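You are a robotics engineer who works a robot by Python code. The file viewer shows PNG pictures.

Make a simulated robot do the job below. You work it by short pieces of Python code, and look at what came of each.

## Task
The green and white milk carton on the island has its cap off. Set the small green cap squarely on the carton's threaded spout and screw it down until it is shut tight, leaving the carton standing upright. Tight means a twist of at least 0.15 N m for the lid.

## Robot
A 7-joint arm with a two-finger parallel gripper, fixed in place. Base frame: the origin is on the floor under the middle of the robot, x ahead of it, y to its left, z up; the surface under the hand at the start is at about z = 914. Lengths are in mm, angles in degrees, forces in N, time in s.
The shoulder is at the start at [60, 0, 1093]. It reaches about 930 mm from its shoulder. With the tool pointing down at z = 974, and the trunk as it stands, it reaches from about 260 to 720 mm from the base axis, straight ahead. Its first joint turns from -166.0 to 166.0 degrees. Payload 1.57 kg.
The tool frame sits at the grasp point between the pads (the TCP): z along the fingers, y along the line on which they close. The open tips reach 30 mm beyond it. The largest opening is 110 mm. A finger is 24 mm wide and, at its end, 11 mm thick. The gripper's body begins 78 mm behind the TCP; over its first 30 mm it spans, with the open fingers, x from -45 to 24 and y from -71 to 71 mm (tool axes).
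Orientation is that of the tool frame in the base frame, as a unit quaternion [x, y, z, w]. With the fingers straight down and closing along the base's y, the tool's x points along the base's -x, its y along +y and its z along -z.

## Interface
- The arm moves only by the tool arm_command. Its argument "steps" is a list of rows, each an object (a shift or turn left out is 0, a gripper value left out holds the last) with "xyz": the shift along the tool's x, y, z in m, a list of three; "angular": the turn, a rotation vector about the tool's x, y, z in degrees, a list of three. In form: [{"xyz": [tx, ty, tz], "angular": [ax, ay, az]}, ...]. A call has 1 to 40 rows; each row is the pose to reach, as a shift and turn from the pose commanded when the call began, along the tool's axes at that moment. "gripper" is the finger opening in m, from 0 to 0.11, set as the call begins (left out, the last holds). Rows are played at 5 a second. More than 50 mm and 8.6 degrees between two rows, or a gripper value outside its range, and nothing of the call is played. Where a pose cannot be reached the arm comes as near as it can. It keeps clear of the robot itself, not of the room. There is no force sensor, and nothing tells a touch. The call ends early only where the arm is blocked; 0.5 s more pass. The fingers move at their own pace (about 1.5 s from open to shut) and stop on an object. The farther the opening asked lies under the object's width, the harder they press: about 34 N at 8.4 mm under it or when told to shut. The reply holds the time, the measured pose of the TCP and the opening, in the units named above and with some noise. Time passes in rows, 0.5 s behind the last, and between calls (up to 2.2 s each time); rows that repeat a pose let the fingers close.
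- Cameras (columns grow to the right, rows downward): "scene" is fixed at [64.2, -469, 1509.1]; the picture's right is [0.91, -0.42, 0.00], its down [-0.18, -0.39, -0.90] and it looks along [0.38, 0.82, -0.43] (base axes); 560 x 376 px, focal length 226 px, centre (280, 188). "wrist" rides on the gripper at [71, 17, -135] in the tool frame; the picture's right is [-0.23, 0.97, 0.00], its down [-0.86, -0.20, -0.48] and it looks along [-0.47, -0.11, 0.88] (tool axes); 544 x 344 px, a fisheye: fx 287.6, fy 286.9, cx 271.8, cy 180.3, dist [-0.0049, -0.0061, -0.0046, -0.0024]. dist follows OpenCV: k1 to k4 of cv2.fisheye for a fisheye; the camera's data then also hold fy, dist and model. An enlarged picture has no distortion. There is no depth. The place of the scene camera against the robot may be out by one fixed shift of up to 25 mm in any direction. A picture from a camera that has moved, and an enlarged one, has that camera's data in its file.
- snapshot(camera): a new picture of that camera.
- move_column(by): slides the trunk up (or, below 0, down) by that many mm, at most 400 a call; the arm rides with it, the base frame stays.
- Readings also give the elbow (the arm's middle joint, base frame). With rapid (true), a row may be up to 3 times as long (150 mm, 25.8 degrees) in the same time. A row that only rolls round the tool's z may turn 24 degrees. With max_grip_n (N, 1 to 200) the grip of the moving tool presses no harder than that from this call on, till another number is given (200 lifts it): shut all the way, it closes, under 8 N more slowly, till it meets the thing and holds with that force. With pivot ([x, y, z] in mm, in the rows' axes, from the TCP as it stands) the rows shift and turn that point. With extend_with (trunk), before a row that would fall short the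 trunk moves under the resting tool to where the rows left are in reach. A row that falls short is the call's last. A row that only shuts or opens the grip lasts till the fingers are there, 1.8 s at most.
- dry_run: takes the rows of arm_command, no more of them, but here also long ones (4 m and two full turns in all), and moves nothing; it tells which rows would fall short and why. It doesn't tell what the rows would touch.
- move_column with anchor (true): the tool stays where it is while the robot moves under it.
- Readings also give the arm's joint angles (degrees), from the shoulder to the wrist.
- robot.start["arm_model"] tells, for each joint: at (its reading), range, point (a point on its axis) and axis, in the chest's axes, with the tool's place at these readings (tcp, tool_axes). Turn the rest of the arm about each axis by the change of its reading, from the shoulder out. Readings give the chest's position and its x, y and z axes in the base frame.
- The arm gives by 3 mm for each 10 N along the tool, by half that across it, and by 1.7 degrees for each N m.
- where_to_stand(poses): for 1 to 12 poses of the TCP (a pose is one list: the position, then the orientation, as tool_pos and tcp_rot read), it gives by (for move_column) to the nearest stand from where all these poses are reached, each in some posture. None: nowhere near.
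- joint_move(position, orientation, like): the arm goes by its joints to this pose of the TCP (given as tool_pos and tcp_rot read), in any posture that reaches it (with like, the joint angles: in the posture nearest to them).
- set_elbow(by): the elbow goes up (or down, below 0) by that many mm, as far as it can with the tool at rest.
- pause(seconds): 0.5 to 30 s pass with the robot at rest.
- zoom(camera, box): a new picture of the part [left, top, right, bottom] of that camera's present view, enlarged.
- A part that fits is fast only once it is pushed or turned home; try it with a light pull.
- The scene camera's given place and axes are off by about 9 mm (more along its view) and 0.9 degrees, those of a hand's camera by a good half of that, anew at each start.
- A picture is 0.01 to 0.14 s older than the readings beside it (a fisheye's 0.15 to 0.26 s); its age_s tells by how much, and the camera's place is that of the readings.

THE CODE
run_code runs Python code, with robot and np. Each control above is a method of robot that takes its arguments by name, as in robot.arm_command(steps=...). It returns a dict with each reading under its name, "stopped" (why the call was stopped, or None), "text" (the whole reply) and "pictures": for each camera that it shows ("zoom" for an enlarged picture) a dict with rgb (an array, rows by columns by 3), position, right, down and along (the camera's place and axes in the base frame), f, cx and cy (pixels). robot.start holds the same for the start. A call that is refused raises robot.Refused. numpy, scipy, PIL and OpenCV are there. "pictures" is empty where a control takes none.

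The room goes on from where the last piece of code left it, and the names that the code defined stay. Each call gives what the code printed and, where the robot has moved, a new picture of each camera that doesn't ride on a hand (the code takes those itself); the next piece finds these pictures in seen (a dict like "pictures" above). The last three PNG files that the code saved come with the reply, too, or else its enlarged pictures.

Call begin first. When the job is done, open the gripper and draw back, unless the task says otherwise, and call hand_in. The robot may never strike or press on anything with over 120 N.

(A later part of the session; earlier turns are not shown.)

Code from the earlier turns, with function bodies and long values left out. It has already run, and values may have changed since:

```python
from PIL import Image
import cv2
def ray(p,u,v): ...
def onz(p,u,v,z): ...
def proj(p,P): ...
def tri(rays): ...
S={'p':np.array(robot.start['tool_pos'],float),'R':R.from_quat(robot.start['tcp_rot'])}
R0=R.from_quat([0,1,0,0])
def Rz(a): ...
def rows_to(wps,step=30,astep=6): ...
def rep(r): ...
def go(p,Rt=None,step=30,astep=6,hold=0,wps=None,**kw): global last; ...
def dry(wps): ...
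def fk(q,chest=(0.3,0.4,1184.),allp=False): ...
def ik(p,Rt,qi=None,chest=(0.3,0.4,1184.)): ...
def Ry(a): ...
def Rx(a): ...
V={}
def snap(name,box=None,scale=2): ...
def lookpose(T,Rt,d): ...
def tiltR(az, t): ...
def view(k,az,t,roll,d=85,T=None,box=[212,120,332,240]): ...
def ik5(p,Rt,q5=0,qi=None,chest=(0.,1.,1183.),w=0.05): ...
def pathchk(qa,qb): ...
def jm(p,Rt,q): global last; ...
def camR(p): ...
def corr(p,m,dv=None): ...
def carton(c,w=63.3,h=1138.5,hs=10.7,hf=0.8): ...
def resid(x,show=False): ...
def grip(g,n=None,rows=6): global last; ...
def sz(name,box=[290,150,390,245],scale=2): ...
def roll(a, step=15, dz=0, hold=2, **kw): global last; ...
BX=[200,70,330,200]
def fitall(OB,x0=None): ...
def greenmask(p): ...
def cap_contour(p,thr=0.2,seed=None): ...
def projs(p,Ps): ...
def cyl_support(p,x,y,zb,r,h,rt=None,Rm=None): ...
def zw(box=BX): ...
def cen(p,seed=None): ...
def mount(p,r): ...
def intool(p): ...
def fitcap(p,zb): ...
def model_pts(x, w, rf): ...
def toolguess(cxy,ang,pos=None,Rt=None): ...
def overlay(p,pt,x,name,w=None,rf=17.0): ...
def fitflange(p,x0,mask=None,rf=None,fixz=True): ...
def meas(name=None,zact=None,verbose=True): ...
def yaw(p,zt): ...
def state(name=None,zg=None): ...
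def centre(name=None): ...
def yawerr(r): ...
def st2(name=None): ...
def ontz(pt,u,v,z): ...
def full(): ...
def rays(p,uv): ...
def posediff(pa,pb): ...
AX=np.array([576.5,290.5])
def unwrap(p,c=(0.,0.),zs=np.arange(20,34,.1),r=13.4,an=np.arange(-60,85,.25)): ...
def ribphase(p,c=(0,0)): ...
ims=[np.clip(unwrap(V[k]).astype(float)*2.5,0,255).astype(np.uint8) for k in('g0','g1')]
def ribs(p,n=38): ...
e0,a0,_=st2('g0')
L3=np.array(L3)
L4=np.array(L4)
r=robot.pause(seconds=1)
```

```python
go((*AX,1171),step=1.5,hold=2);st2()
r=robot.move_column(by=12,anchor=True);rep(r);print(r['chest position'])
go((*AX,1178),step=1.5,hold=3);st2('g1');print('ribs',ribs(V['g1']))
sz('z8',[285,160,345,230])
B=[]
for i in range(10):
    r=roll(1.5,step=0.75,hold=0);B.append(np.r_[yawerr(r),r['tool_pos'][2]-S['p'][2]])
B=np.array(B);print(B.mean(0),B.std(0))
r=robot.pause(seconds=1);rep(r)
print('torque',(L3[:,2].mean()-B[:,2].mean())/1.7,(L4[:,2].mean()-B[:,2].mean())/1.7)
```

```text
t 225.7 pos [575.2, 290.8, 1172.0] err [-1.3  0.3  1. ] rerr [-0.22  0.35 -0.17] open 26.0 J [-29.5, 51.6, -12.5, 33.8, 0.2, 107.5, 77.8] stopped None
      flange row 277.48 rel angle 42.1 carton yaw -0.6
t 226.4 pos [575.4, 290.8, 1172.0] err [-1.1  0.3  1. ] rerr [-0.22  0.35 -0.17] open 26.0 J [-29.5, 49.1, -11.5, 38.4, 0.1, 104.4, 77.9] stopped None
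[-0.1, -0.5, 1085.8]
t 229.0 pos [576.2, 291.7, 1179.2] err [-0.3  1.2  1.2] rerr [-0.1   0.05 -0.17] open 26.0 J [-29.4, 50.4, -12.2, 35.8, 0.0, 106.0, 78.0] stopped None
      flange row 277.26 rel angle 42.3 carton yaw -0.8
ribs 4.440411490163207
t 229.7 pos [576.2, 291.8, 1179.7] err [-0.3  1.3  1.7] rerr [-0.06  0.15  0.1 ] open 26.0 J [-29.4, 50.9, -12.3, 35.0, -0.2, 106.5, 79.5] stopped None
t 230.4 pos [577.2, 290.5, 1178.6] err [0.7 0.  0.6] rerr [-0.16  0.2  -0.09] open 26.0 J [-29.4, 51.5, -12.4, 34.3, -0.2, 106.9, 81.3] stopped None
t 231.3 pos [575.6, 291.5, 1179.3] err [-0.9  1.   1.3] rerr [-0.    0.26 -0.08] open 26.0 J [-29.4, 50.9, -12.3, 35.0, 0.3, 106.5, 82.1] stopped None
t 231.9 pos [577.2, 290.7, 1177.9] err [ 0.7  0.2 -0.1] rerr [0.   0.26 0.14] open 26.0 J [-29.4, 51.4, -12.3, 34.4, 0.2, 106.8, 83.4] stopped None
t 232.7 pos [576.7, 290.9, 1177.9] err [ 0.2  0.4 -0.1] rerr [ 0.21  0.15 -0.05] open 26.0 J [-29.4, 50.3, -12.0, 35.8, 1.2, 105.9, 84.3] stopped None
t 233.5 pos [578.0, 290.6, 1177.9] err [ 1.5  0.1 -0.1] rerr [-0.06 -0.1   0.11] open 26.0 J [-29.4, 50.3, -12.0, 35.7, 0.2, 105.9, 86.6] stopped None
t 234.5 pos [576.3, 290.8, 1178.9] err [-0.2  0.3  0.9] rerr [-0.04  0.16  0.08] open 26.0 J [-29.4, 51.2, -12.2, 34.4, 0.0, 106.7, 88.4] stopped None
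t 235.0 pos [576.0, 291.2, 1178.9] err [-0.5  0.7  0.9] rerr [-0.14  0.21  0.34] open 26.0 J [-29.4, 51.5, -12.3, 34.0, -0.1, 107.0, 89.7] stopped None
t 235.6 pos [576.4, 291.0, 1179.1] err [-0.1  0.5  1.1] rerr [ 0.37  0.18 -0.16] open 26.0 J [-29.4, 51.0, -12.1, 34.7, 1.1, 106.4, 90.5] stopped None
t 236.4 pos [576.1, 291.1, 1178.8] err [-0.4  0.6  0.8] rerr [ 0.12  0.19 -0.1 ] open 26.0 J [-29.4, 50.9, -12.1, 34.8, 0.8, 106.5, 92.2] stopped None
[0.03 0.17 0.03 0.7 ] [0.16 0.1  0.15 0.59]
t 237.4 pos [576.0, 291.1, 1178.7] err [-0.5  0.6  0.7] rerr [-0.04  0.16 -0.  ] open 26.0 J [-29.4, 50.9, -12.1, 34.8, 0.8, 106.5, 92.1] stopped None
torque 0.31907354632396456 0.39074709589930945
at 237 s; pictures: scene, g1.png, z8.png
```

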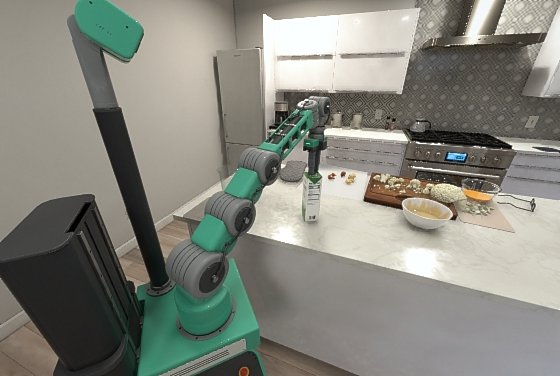

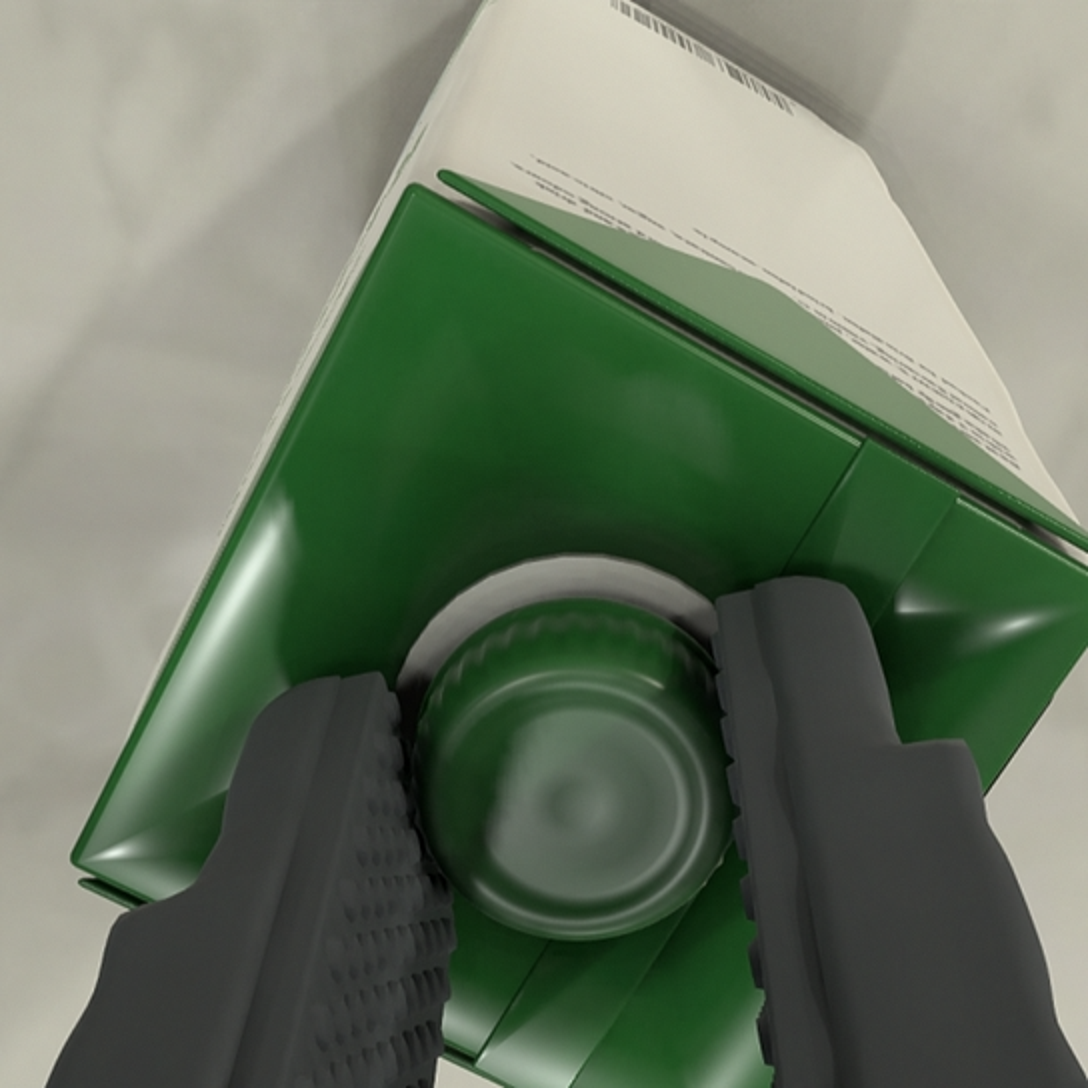

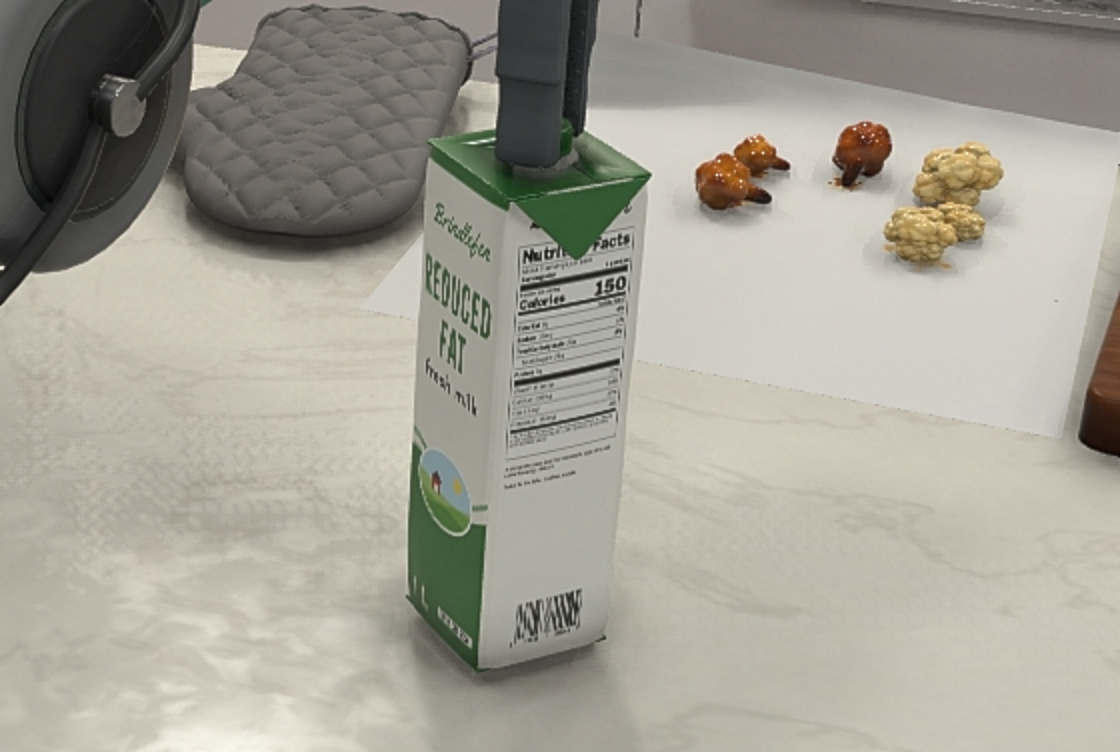

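```python
roll(-100,step=5,hold=3);st2()
go((*AX,1170),step=1.5,hold=2);st2()
go((*AX,1159.5),step=1.5,hold=2);e0,a0,_=st2('g0');print('      ribs %.2f'%ribs(V['g0']))
L5=[]
for i in range(12):
    r=roll(1.5,step=0.75,hold=0);L5.append(np.r_[yawerr(r),r['tool_pos'][2]-S['p'][2]])
    if i%3==2:
        e,a,wa=st2('g1');print('      ribs %.2f'%ribs(V['g1']))
        if abs(e-e0)>4 or np.hypot(*L5[-1][:2])>1.0 or wa<-14:print('stop');break
L5=np.array(L5);print(L5.mean(0),L5.std(0),'Nm',(L5[:,2].mean()-B[:,2].mean())/1.7)
sz('z8',[285,160,345,230])
```

```text
t 242.0 pos [576.8, 291.3, 1177.8] err [ 0.3  0.8 -0.2] rerr [-0.14  0.07 -0.14] open 26.0 J [-29.4, 49.4, -10.4, 35.0, -0.4, 105.9, -6.6] stopped None
      flange row 276.94 rel angle 42.2 carton yaw -5.7
t 243.7 pos [576.2, 290.9, 1170.9] err [-0.3  0.4  0.9] rerr [ 0.    0.   -0.14] open 26.0 J [-29.4, 47.7, -9.4, 37.9, -0.2, 103.8, -6.7] stopped None
      flange row 276.93 rel angle 42.2 carton yaw -5.7
t 245.6 pos [574.1, 290.5, 1170.3] err [-2.4  0.  10.8] rerr [ 0.25 -0.4  -0.25] open 26.0 J [-29.4, 46.1, -8.8, 39.8, -0.6, 102.4, -6.4] stopped None
      flange row 277.09 rel angle 42.2 carton yaw -5.7
      ribs -4.46
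t 246.5 pos [574.3, 290.8, 1170.2] err [-2.2  0.3 10.7] rerr [-0.08 -0.51  0.17] open 26.0 J [-29.4, 46.5, -8.9, 39.4, -1.1, 102.6, -4.7] stopped None
t 247.2 pos [574.2, 290.2, 1170.3] err [-2.3 -0.3 10.8] rerr [ 0.12 -0.8   0.22] open 26.0 J [-29.3, 45.9, -8.7, 40.1, -1.6, 102.2, -2.9] stopped None
t 247.9 pos [575.7, 289.2, 1171.0] err [-0.8 -1.3 11.5] rerr [ 0.   -0.83  0.27] open 26.0 J [-29.2, 45.4, -8.6, 40.7, -1.7, 101.7, -1.4] stopped None
      flange row 276.96 rel angle 42.2 carton yaw -10.2
      ribs -4.31
t 248.5 pos [576.0, 289.1, 1170.9] err [-0.5 -1.4 11.4] rerr [-0.04 -0.72  0.46] open 26.0 J [-29.2, 45.8, -8.7, 40.2, -2.0, 102.1, 0.2] stopped None
t 249.3 pos [575.8, 288.9, 1170.9] err [-0.7 -1.6 11.4] rerr [-0.05 -0.72  0.43] open 26.0 J [-29.2, 46.0, -8.7, 40.0, -2.6, 102.3, 2.3] stopped None
t 250.0 pos [575.4, 289.4, 1171.0] err [-1.1 -1.1 11.5] rerr [-0.2  -0.64  0.52] open 26.0 J [-29.2, 46.1, -8.8, 39.8, -1.8, 102.4, 3.1] stopped None
      flange row 276.92 rel angle 42.6 carton yaw -15.1
      ribs -4.17
stop
[-0.04 -0.7   0.34 11.22] [0.1  0.11 0.13 0.33] Nm 0.1853979037589383
at 250 s; pictures: scene, g0.png, g1.png, z8.png
```

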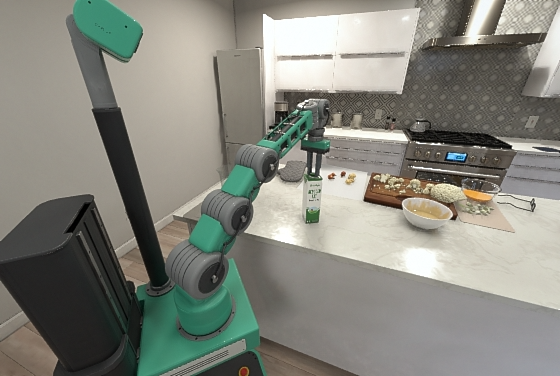

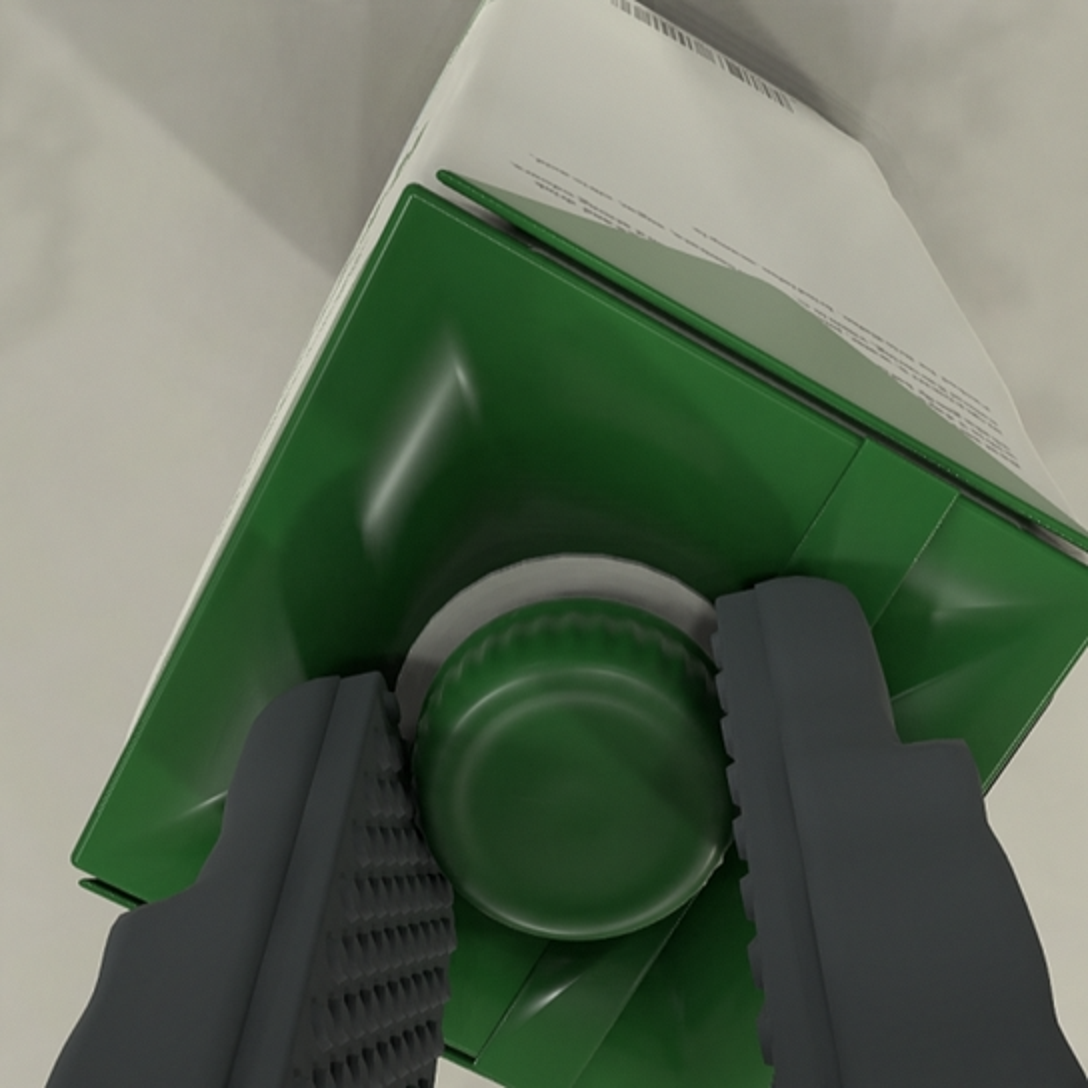

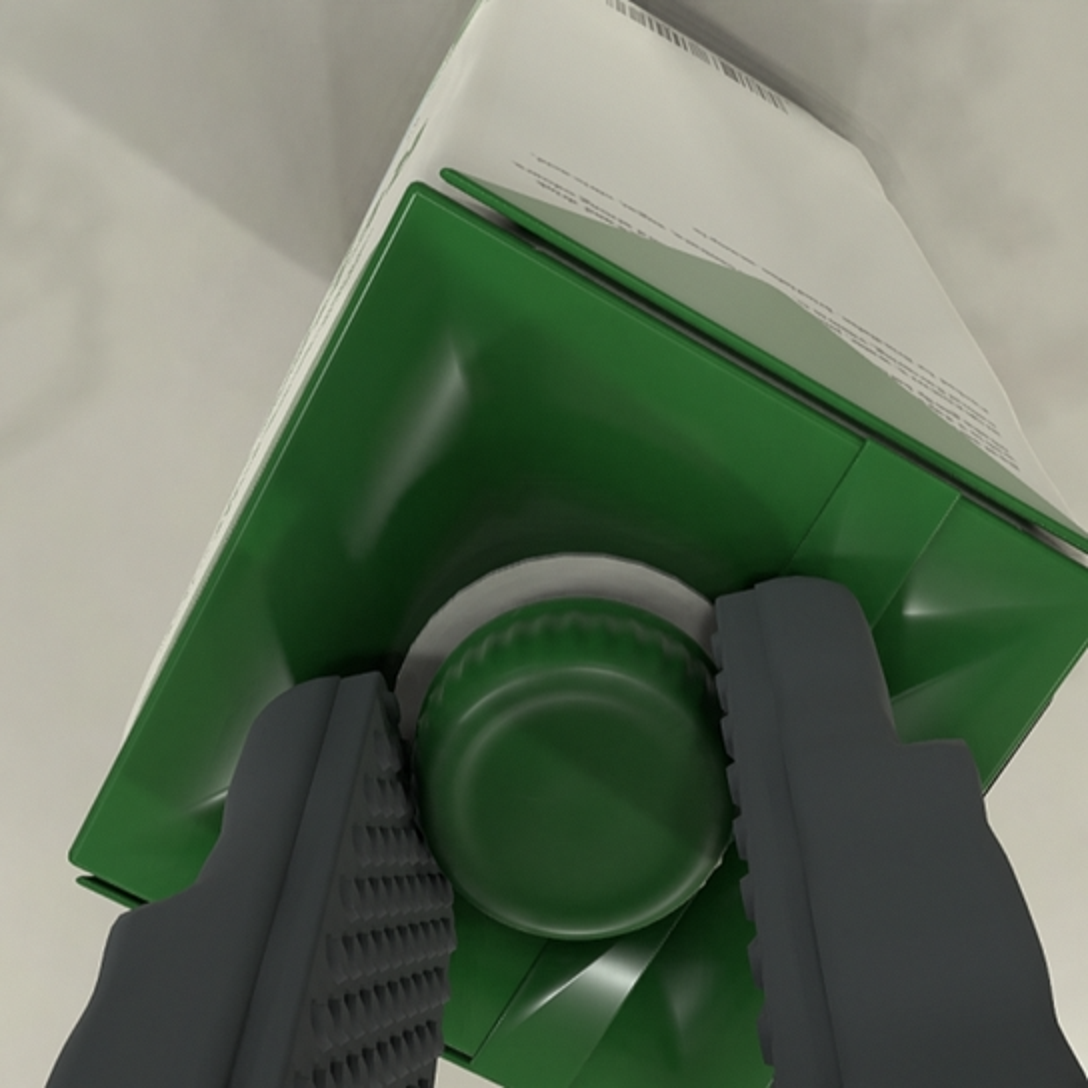

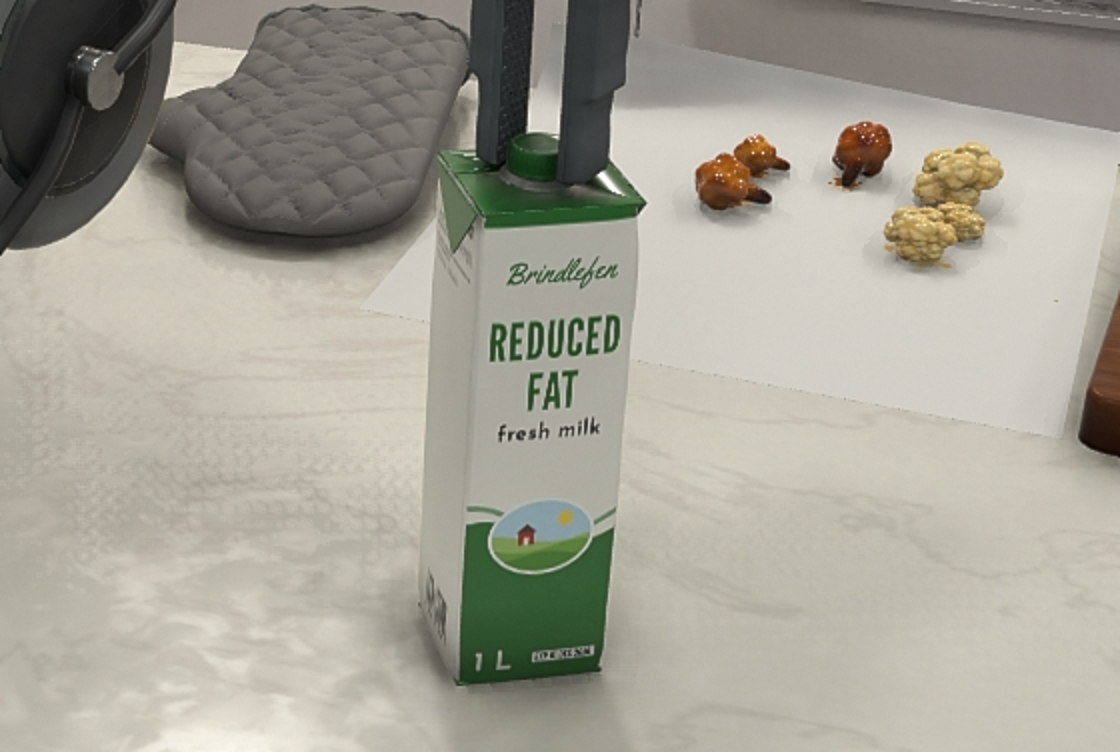

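```python
go((*AX,1170),step=1.5,hold=2);st2()
grip(0.05,15,6)
go((*AX,1178),step=3,hold=1)
r=robot.move_column(by=22);S['p']=S['p']+[0,0,22];rep(r)
r=robot.move_column(by=r['trunk travel left (down, up)'][1],anchor=True);rep(r);print(r['chest position'])
snap('y_top',BX)
try:print(centre('y2'))
except Exception as e:print(e)
sz('z8',[285,160,345,230])
```

```text
t 251.9 pos [575.8, 291.3, 1170.6] err [-0.7  0.8  0.6] rerr [-0.31 -0.19  0.04] open 26.0 J [-29.3, 47.1, -9.1, 38.4, -1.1, 103.6, 2.8] stopped None
      flange row 276.66 rel angle 42.9 carton yaw -15.4
t 254.7 pos [576.6, 292.4, 1169.9] err [ 0.1  1.9 -0.1] rerr [-0.31 -0.19  0.04] open 50.1 J [-29.4, 47.9, -9.3, 37.4, -1.1, 104.0, 2.8] stopped None
t 255.5 pos [576.1, 291.5, 1178.1] err [-0.4  1.   0.1] rerr [-0.31 -0.19  0.04] open 50.1 J [-29.4, 49.8, -10.3, 34.3, -0.9, 106.1, 2.7] stopped None
t 256.4 pos [576.0, 291.1, 1200.3] err [-0.5  0.6  0.3] rerr [-0.31 -0.19  0.04] open 50.1 J [-29.4, 49.8, -10.3, 34.3, -0.9, 106.2, 2.7] stopped None
t 258.3 pos [575.8, 290.6, 1201.0] err [-0.7  0.1  1. ] rerr [-0.03  0.11  0.16] open 50.1 J [-29.3, 40.5, -4.6, 54.2, -0.6, 89.9, 2.3] stopped None
[1.0, 0.3, 1183.0]
   flange [ 2.52 -0.97 65.37 16.  ] 52 0.053 world [574.71 288.47]
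[574.71 288.47]
at 258 s; pictures: scene, y_top.png, y2.png, z8.png
```

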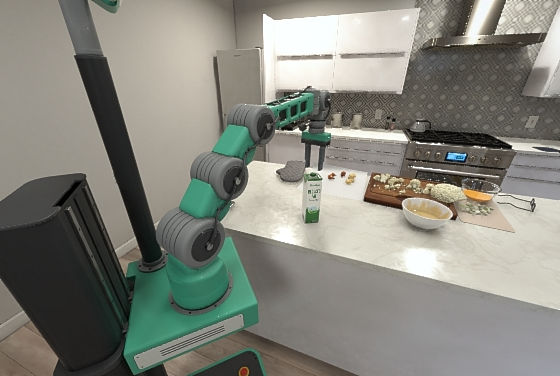

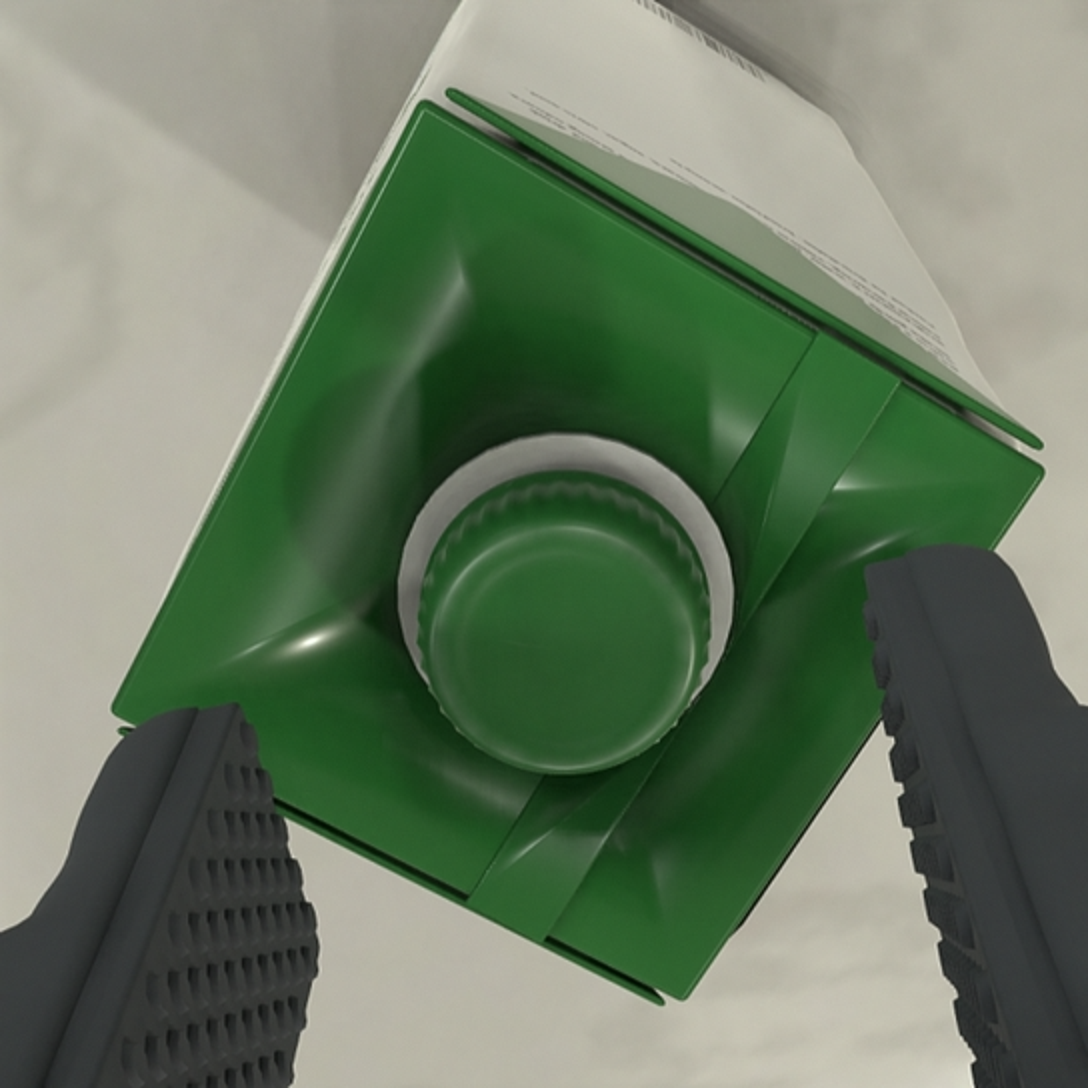

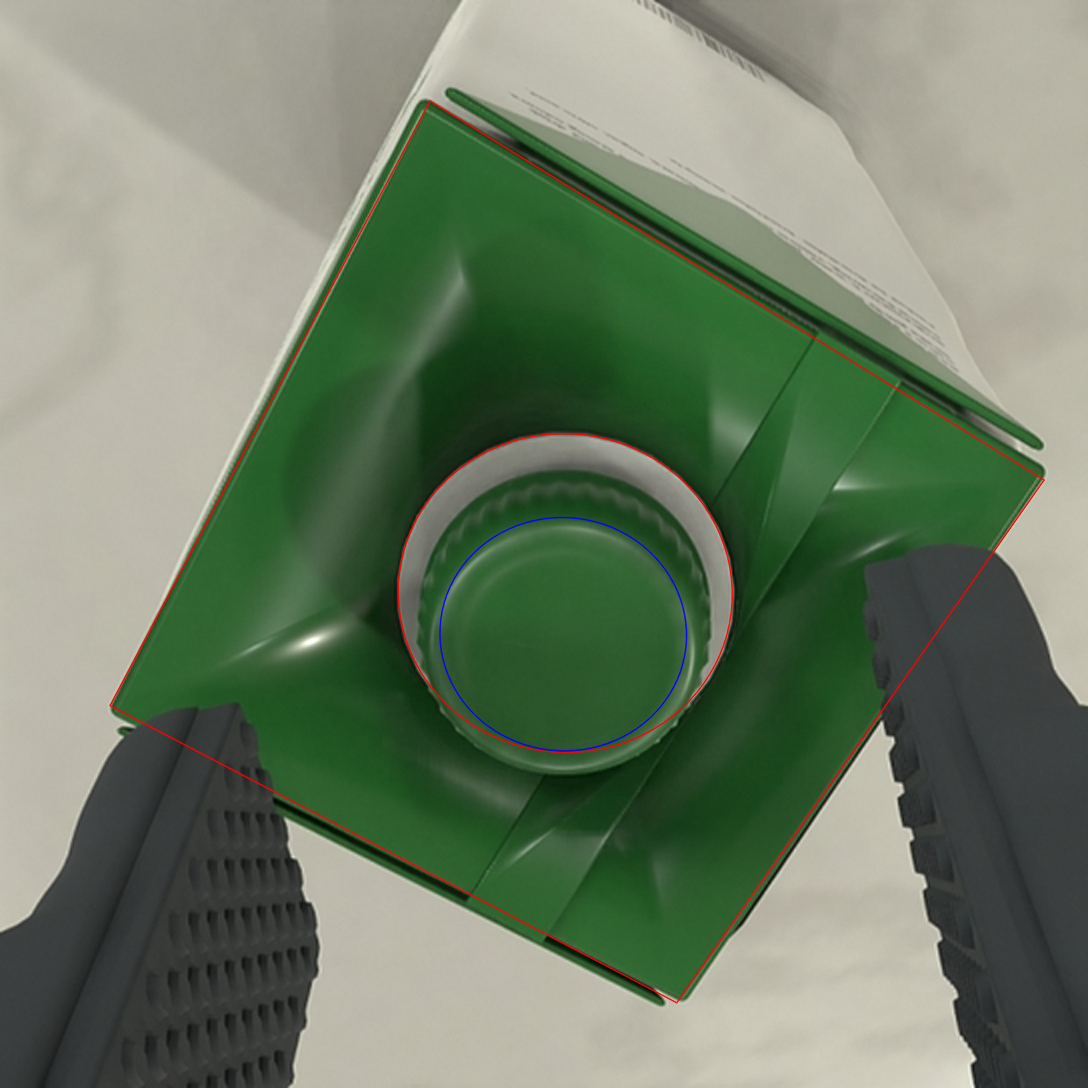

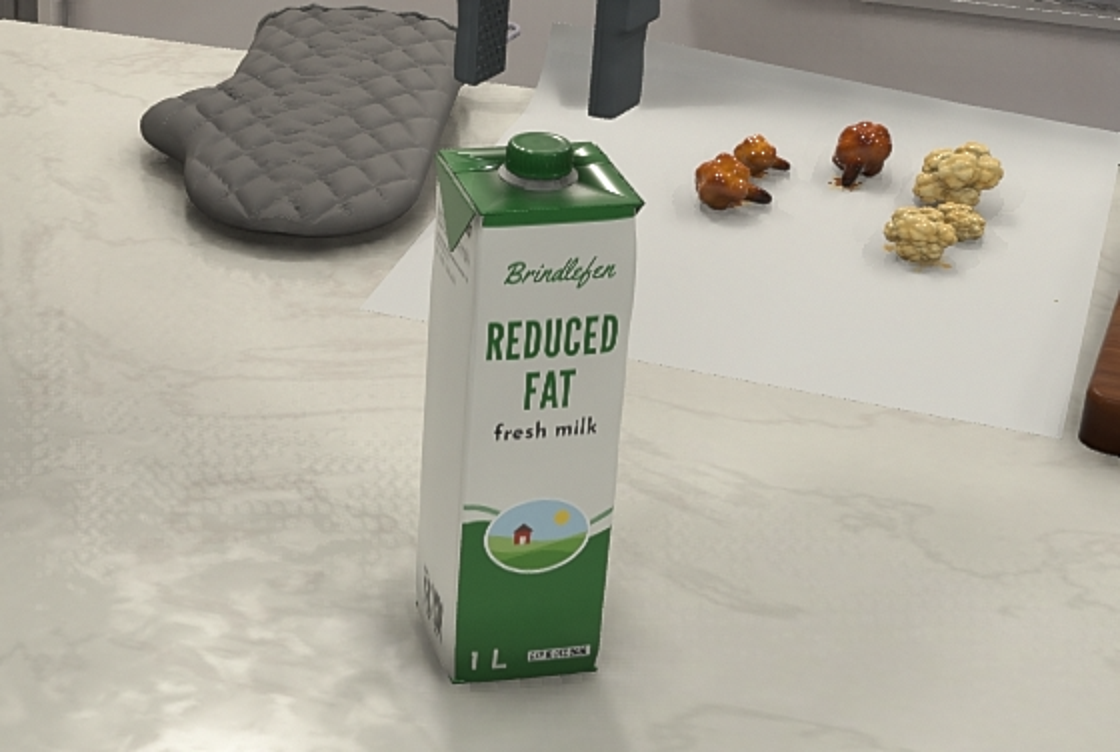

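```python
C2=np.array([575.2,288.7]);A2=-15.5
Rg=tiltR(A2,60)*Rz(A2)*R0;pg=np.array([*C2,1070.]);pb=pg-100*Rg.apply([0,0,1])
R1=tiltR(29,15)*S['R']
wps=[((550,276,1220),R1)]
dry(wps);go(None,wps=wps,step=12,astep=4,gripper=0.11)
wps=[((505,300,1215),tiltR(0,35)*R0),(pb,Rg)]
dry(wps+[(pg,Rg)])
go(None,wps=wps,step=15,astep=5,hold=2)
snap('h2');sz('z8',[250,140,370,240])
```

```text
every row is in reach
t 259.8 pos [549.3, 276.6, 1220.6] err [-0.7  0.6  0.6] rerr [0.11 0.25 0.18] open 110.0 J [-29.3, 16.7, 1.1, 80.2, -0.4, 67.2, 2.1] stopped None
every row is in reach
t 263.4 pos [491.2, 313.7, 1120.8] err [-0.55  1.86  0.8 ] rerr [-0.23 -0.19 -0.02] open 110.0 J [-67.6, 17.4, 17.3, 98.8, 64.2, 16.8, 45.4] stopped None
at 263 s; pictures: scene, h2.png, z8.png
```

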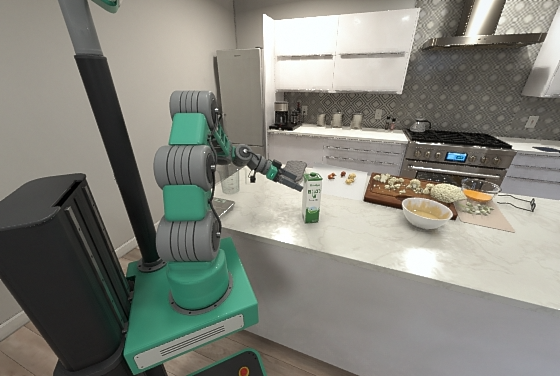

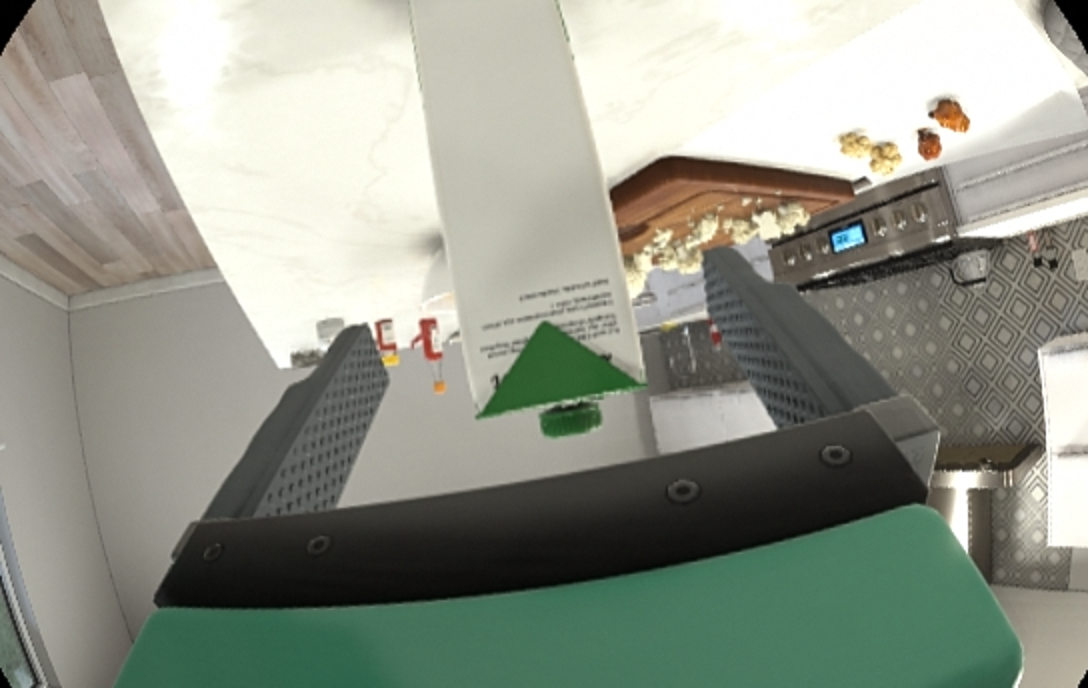

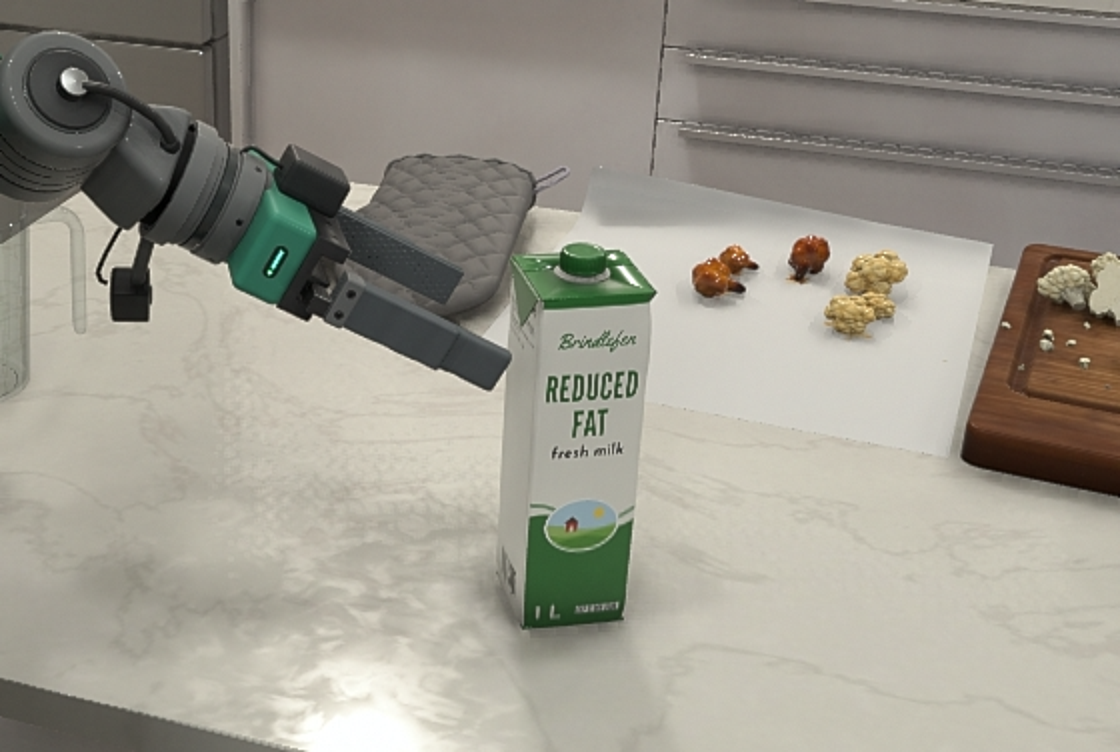

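```python
snap('side',[255,180,315,228])
go(pg,Rg,step=10,hold=2)
grip(0.08,15,4);grip(0.0,15,8)
go(pg+[0,0,10],Rg,step=3,hold=2)
sz('z8',[250,140,370,240])
```

```text
t 265.9 pos [575.5, 290.1, 1071.2] err [0.3 1.4 1.2] rerr [-0.23 -0.19 -0.02] open 110.0 J [-55.9, 25.7, 18.7, 92.1, 56.2, 8.2, 43.8] stopped None
t 268.5 pos [574.3, 289.8, 1070.2] err [-0.9  1.1  0.2] rerr [-0.33 -0.18 -0.07] open 79.6 J [-55.9, 25.8, 18.7, 92.0, 56.3, 8.2, 43.9] stopped None
t 271.3 pos [574.7, 289.3, 1071.4] err [-0.5  0.6  1.4] rerr [-0.33 -0.18 -0.07] open 67.5 J [-55.9, 25.6, 18.7, 92.2, 56.2, 8.2, 43.8] stopped None
t 272.7 pos [575.9, 289.0, 1080.0] err [0.7 0.3 0. ] rerr [ 0.05 -0.07  0.01] open 67.5 J [-55.7, 24.4, 18.4, 92.6, 56.0, 8.7, 43.0] stopped None
at 273 s; pictures: scene, side.png, z8.png
```

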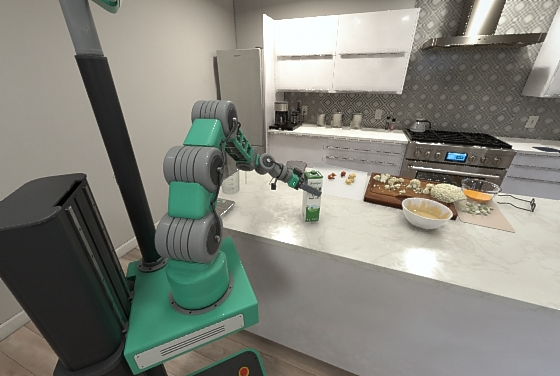

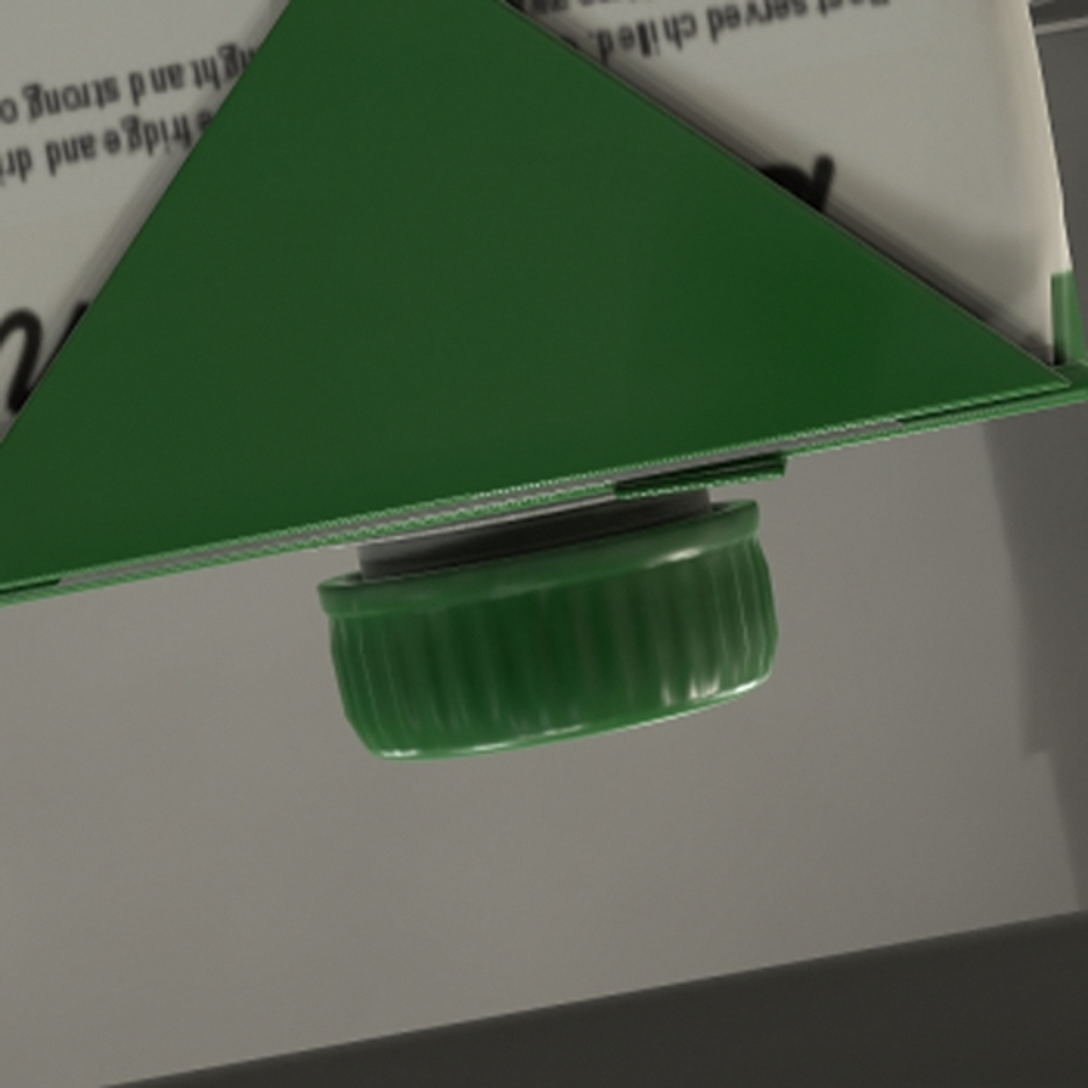

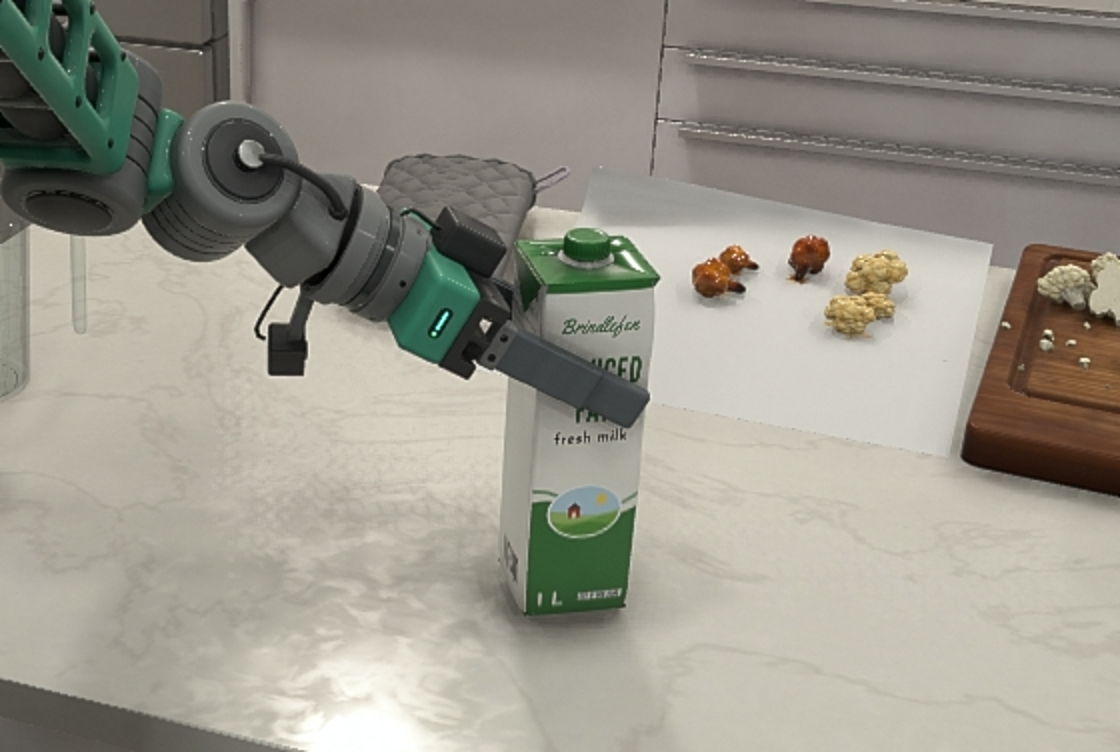

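```python
pf=np.array([712,251,1070.])
dry([(pf+[0,0,10],Rg),(pf,Rg)])
go(pf+[0,0,10],Rg,step=6,hold=3)
go(pf+[0,0,-0.3],Rg,step=1.5,hold=3)
grip(0.11,None,7)
go(pf-110*Rg.apply([0,0,1]),Rg,step=12,hold=1)
go((540,270,1260),tiltR(0,35)*R0,step=15,astep=5,hold=2)
snap('fin');sz('z8',[300,155,390,245]);sz('z9',[325,162,360,190])
```

```text
every row is in reach
t 278.7 pos [712.0, 251.0, 1080.2] err [0.  0.  0.2] rerr [ 0.09 -0.08  0.16] open 67.5 J [-40.2, 37.3, 13.7, 75.3, 46.1, 6.4, 29.6] stopped None
t 280.8 pos [712.2, 252.7, 1070.7] err [0.2 1.7 1. ] rerr [ 0.09 -0.08  0.16] open 67.5 J [-40.2, 38.1, 14.1, 75.1, 45.9, 5.9, 30.3] stopped None
t 283.8 pos [712.5, 251.8, 1068.7] err [ 0.5  0.8 -1. ] rerr [ 0.05 -0.07  0.01] open 110.0 J [-40.3, 38.4, 14.1, 74.9, 46.1, 5.8, 30.3] stopped None
t 286.2 pos [619.9, 276.7, 1125.1] err [-0.3   0.24  0.1 ] rerr [ 0.02 -0.22  0.  ] open 110.0 J [-50.4, 23.8, 16.0, 87.5, 53.5, 10.4, 34.3] stopped None
t 288.8 pos [540.5, 270.8, 1261.0] err [0.5 0.8 1. ] rerr [ 0.04 -0.02  0.25] open 110.0 J [-44.3, 4.4, 5.5, 90.4, 35.8, 47.1, 10.7] stopped None
at 289 s; pictures: scene, fin.png, z8.png, z9.png
```

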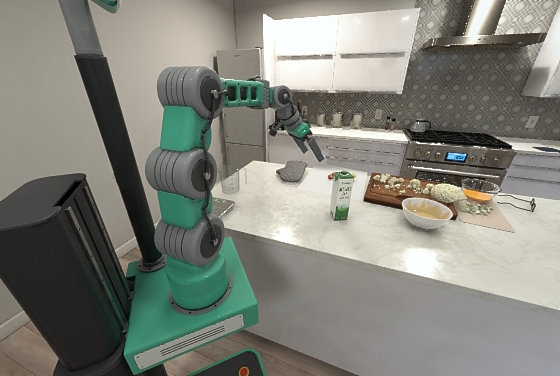

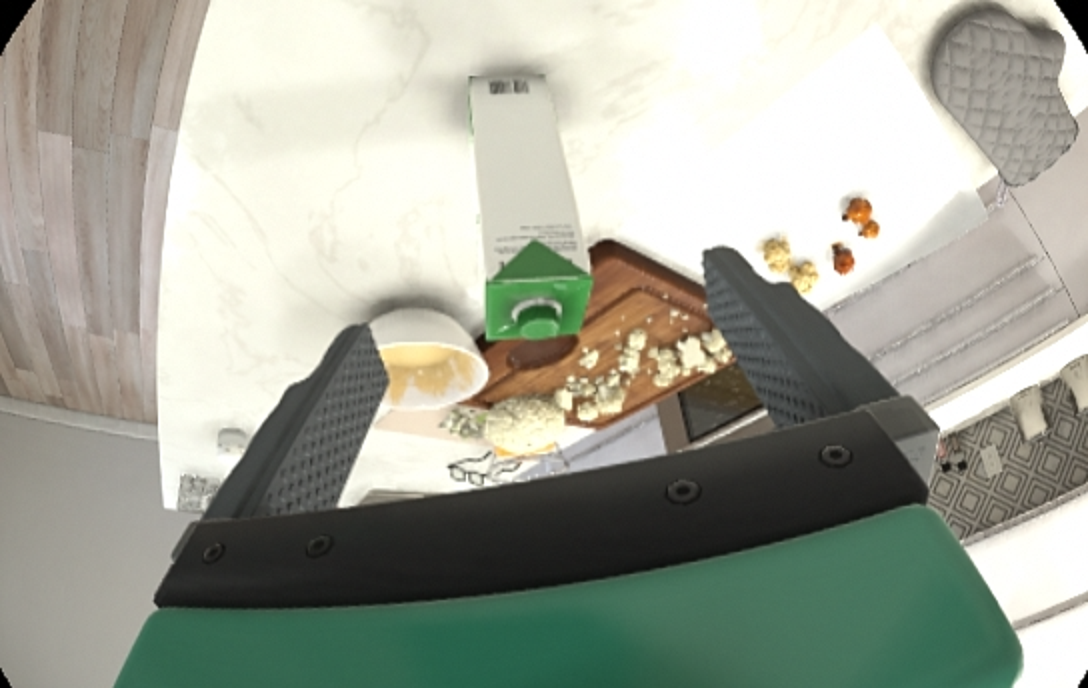

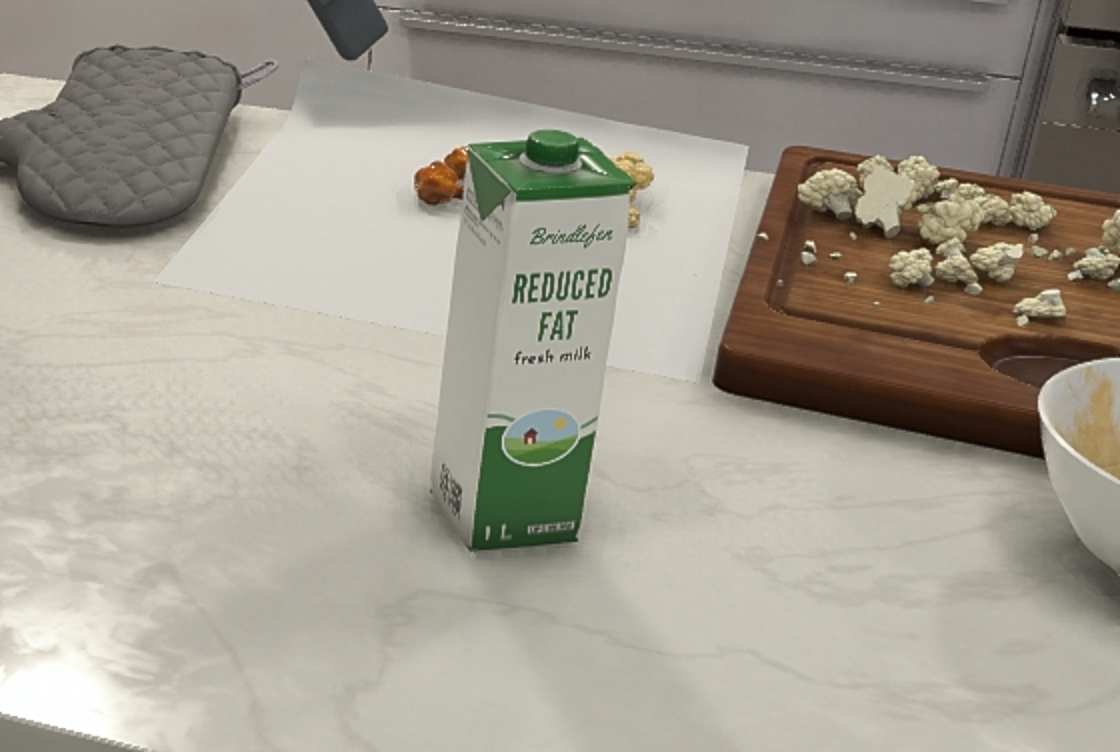

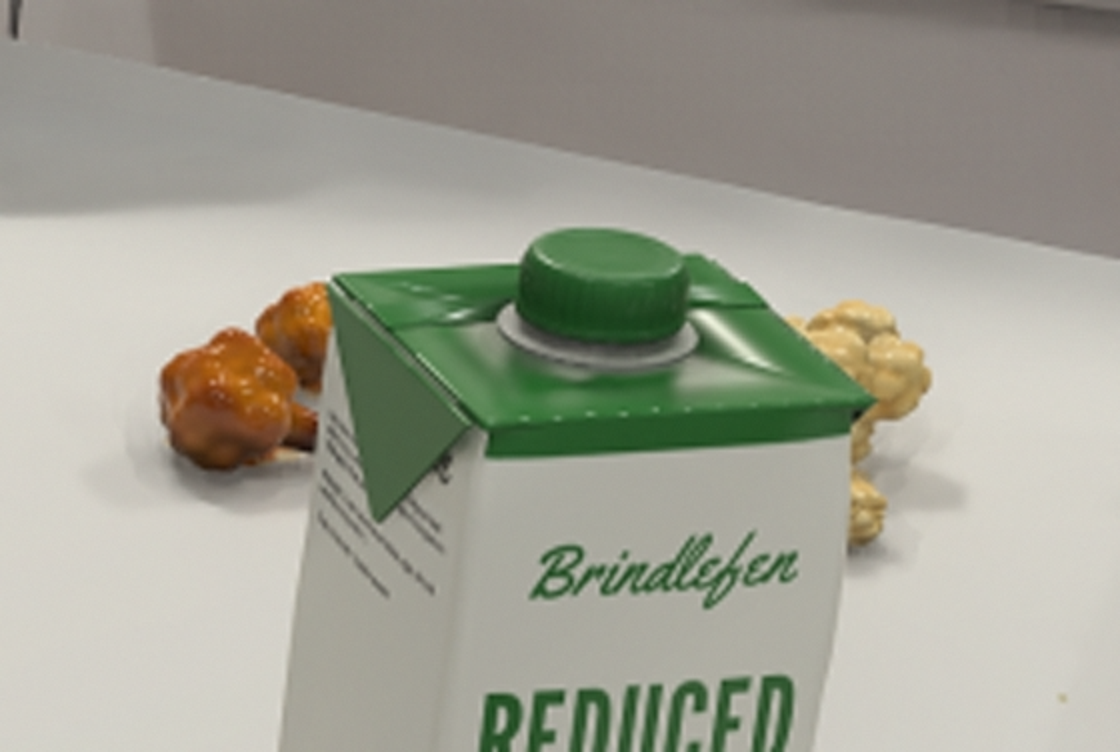

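Request:
hand_in()

```text
Handed in.
```

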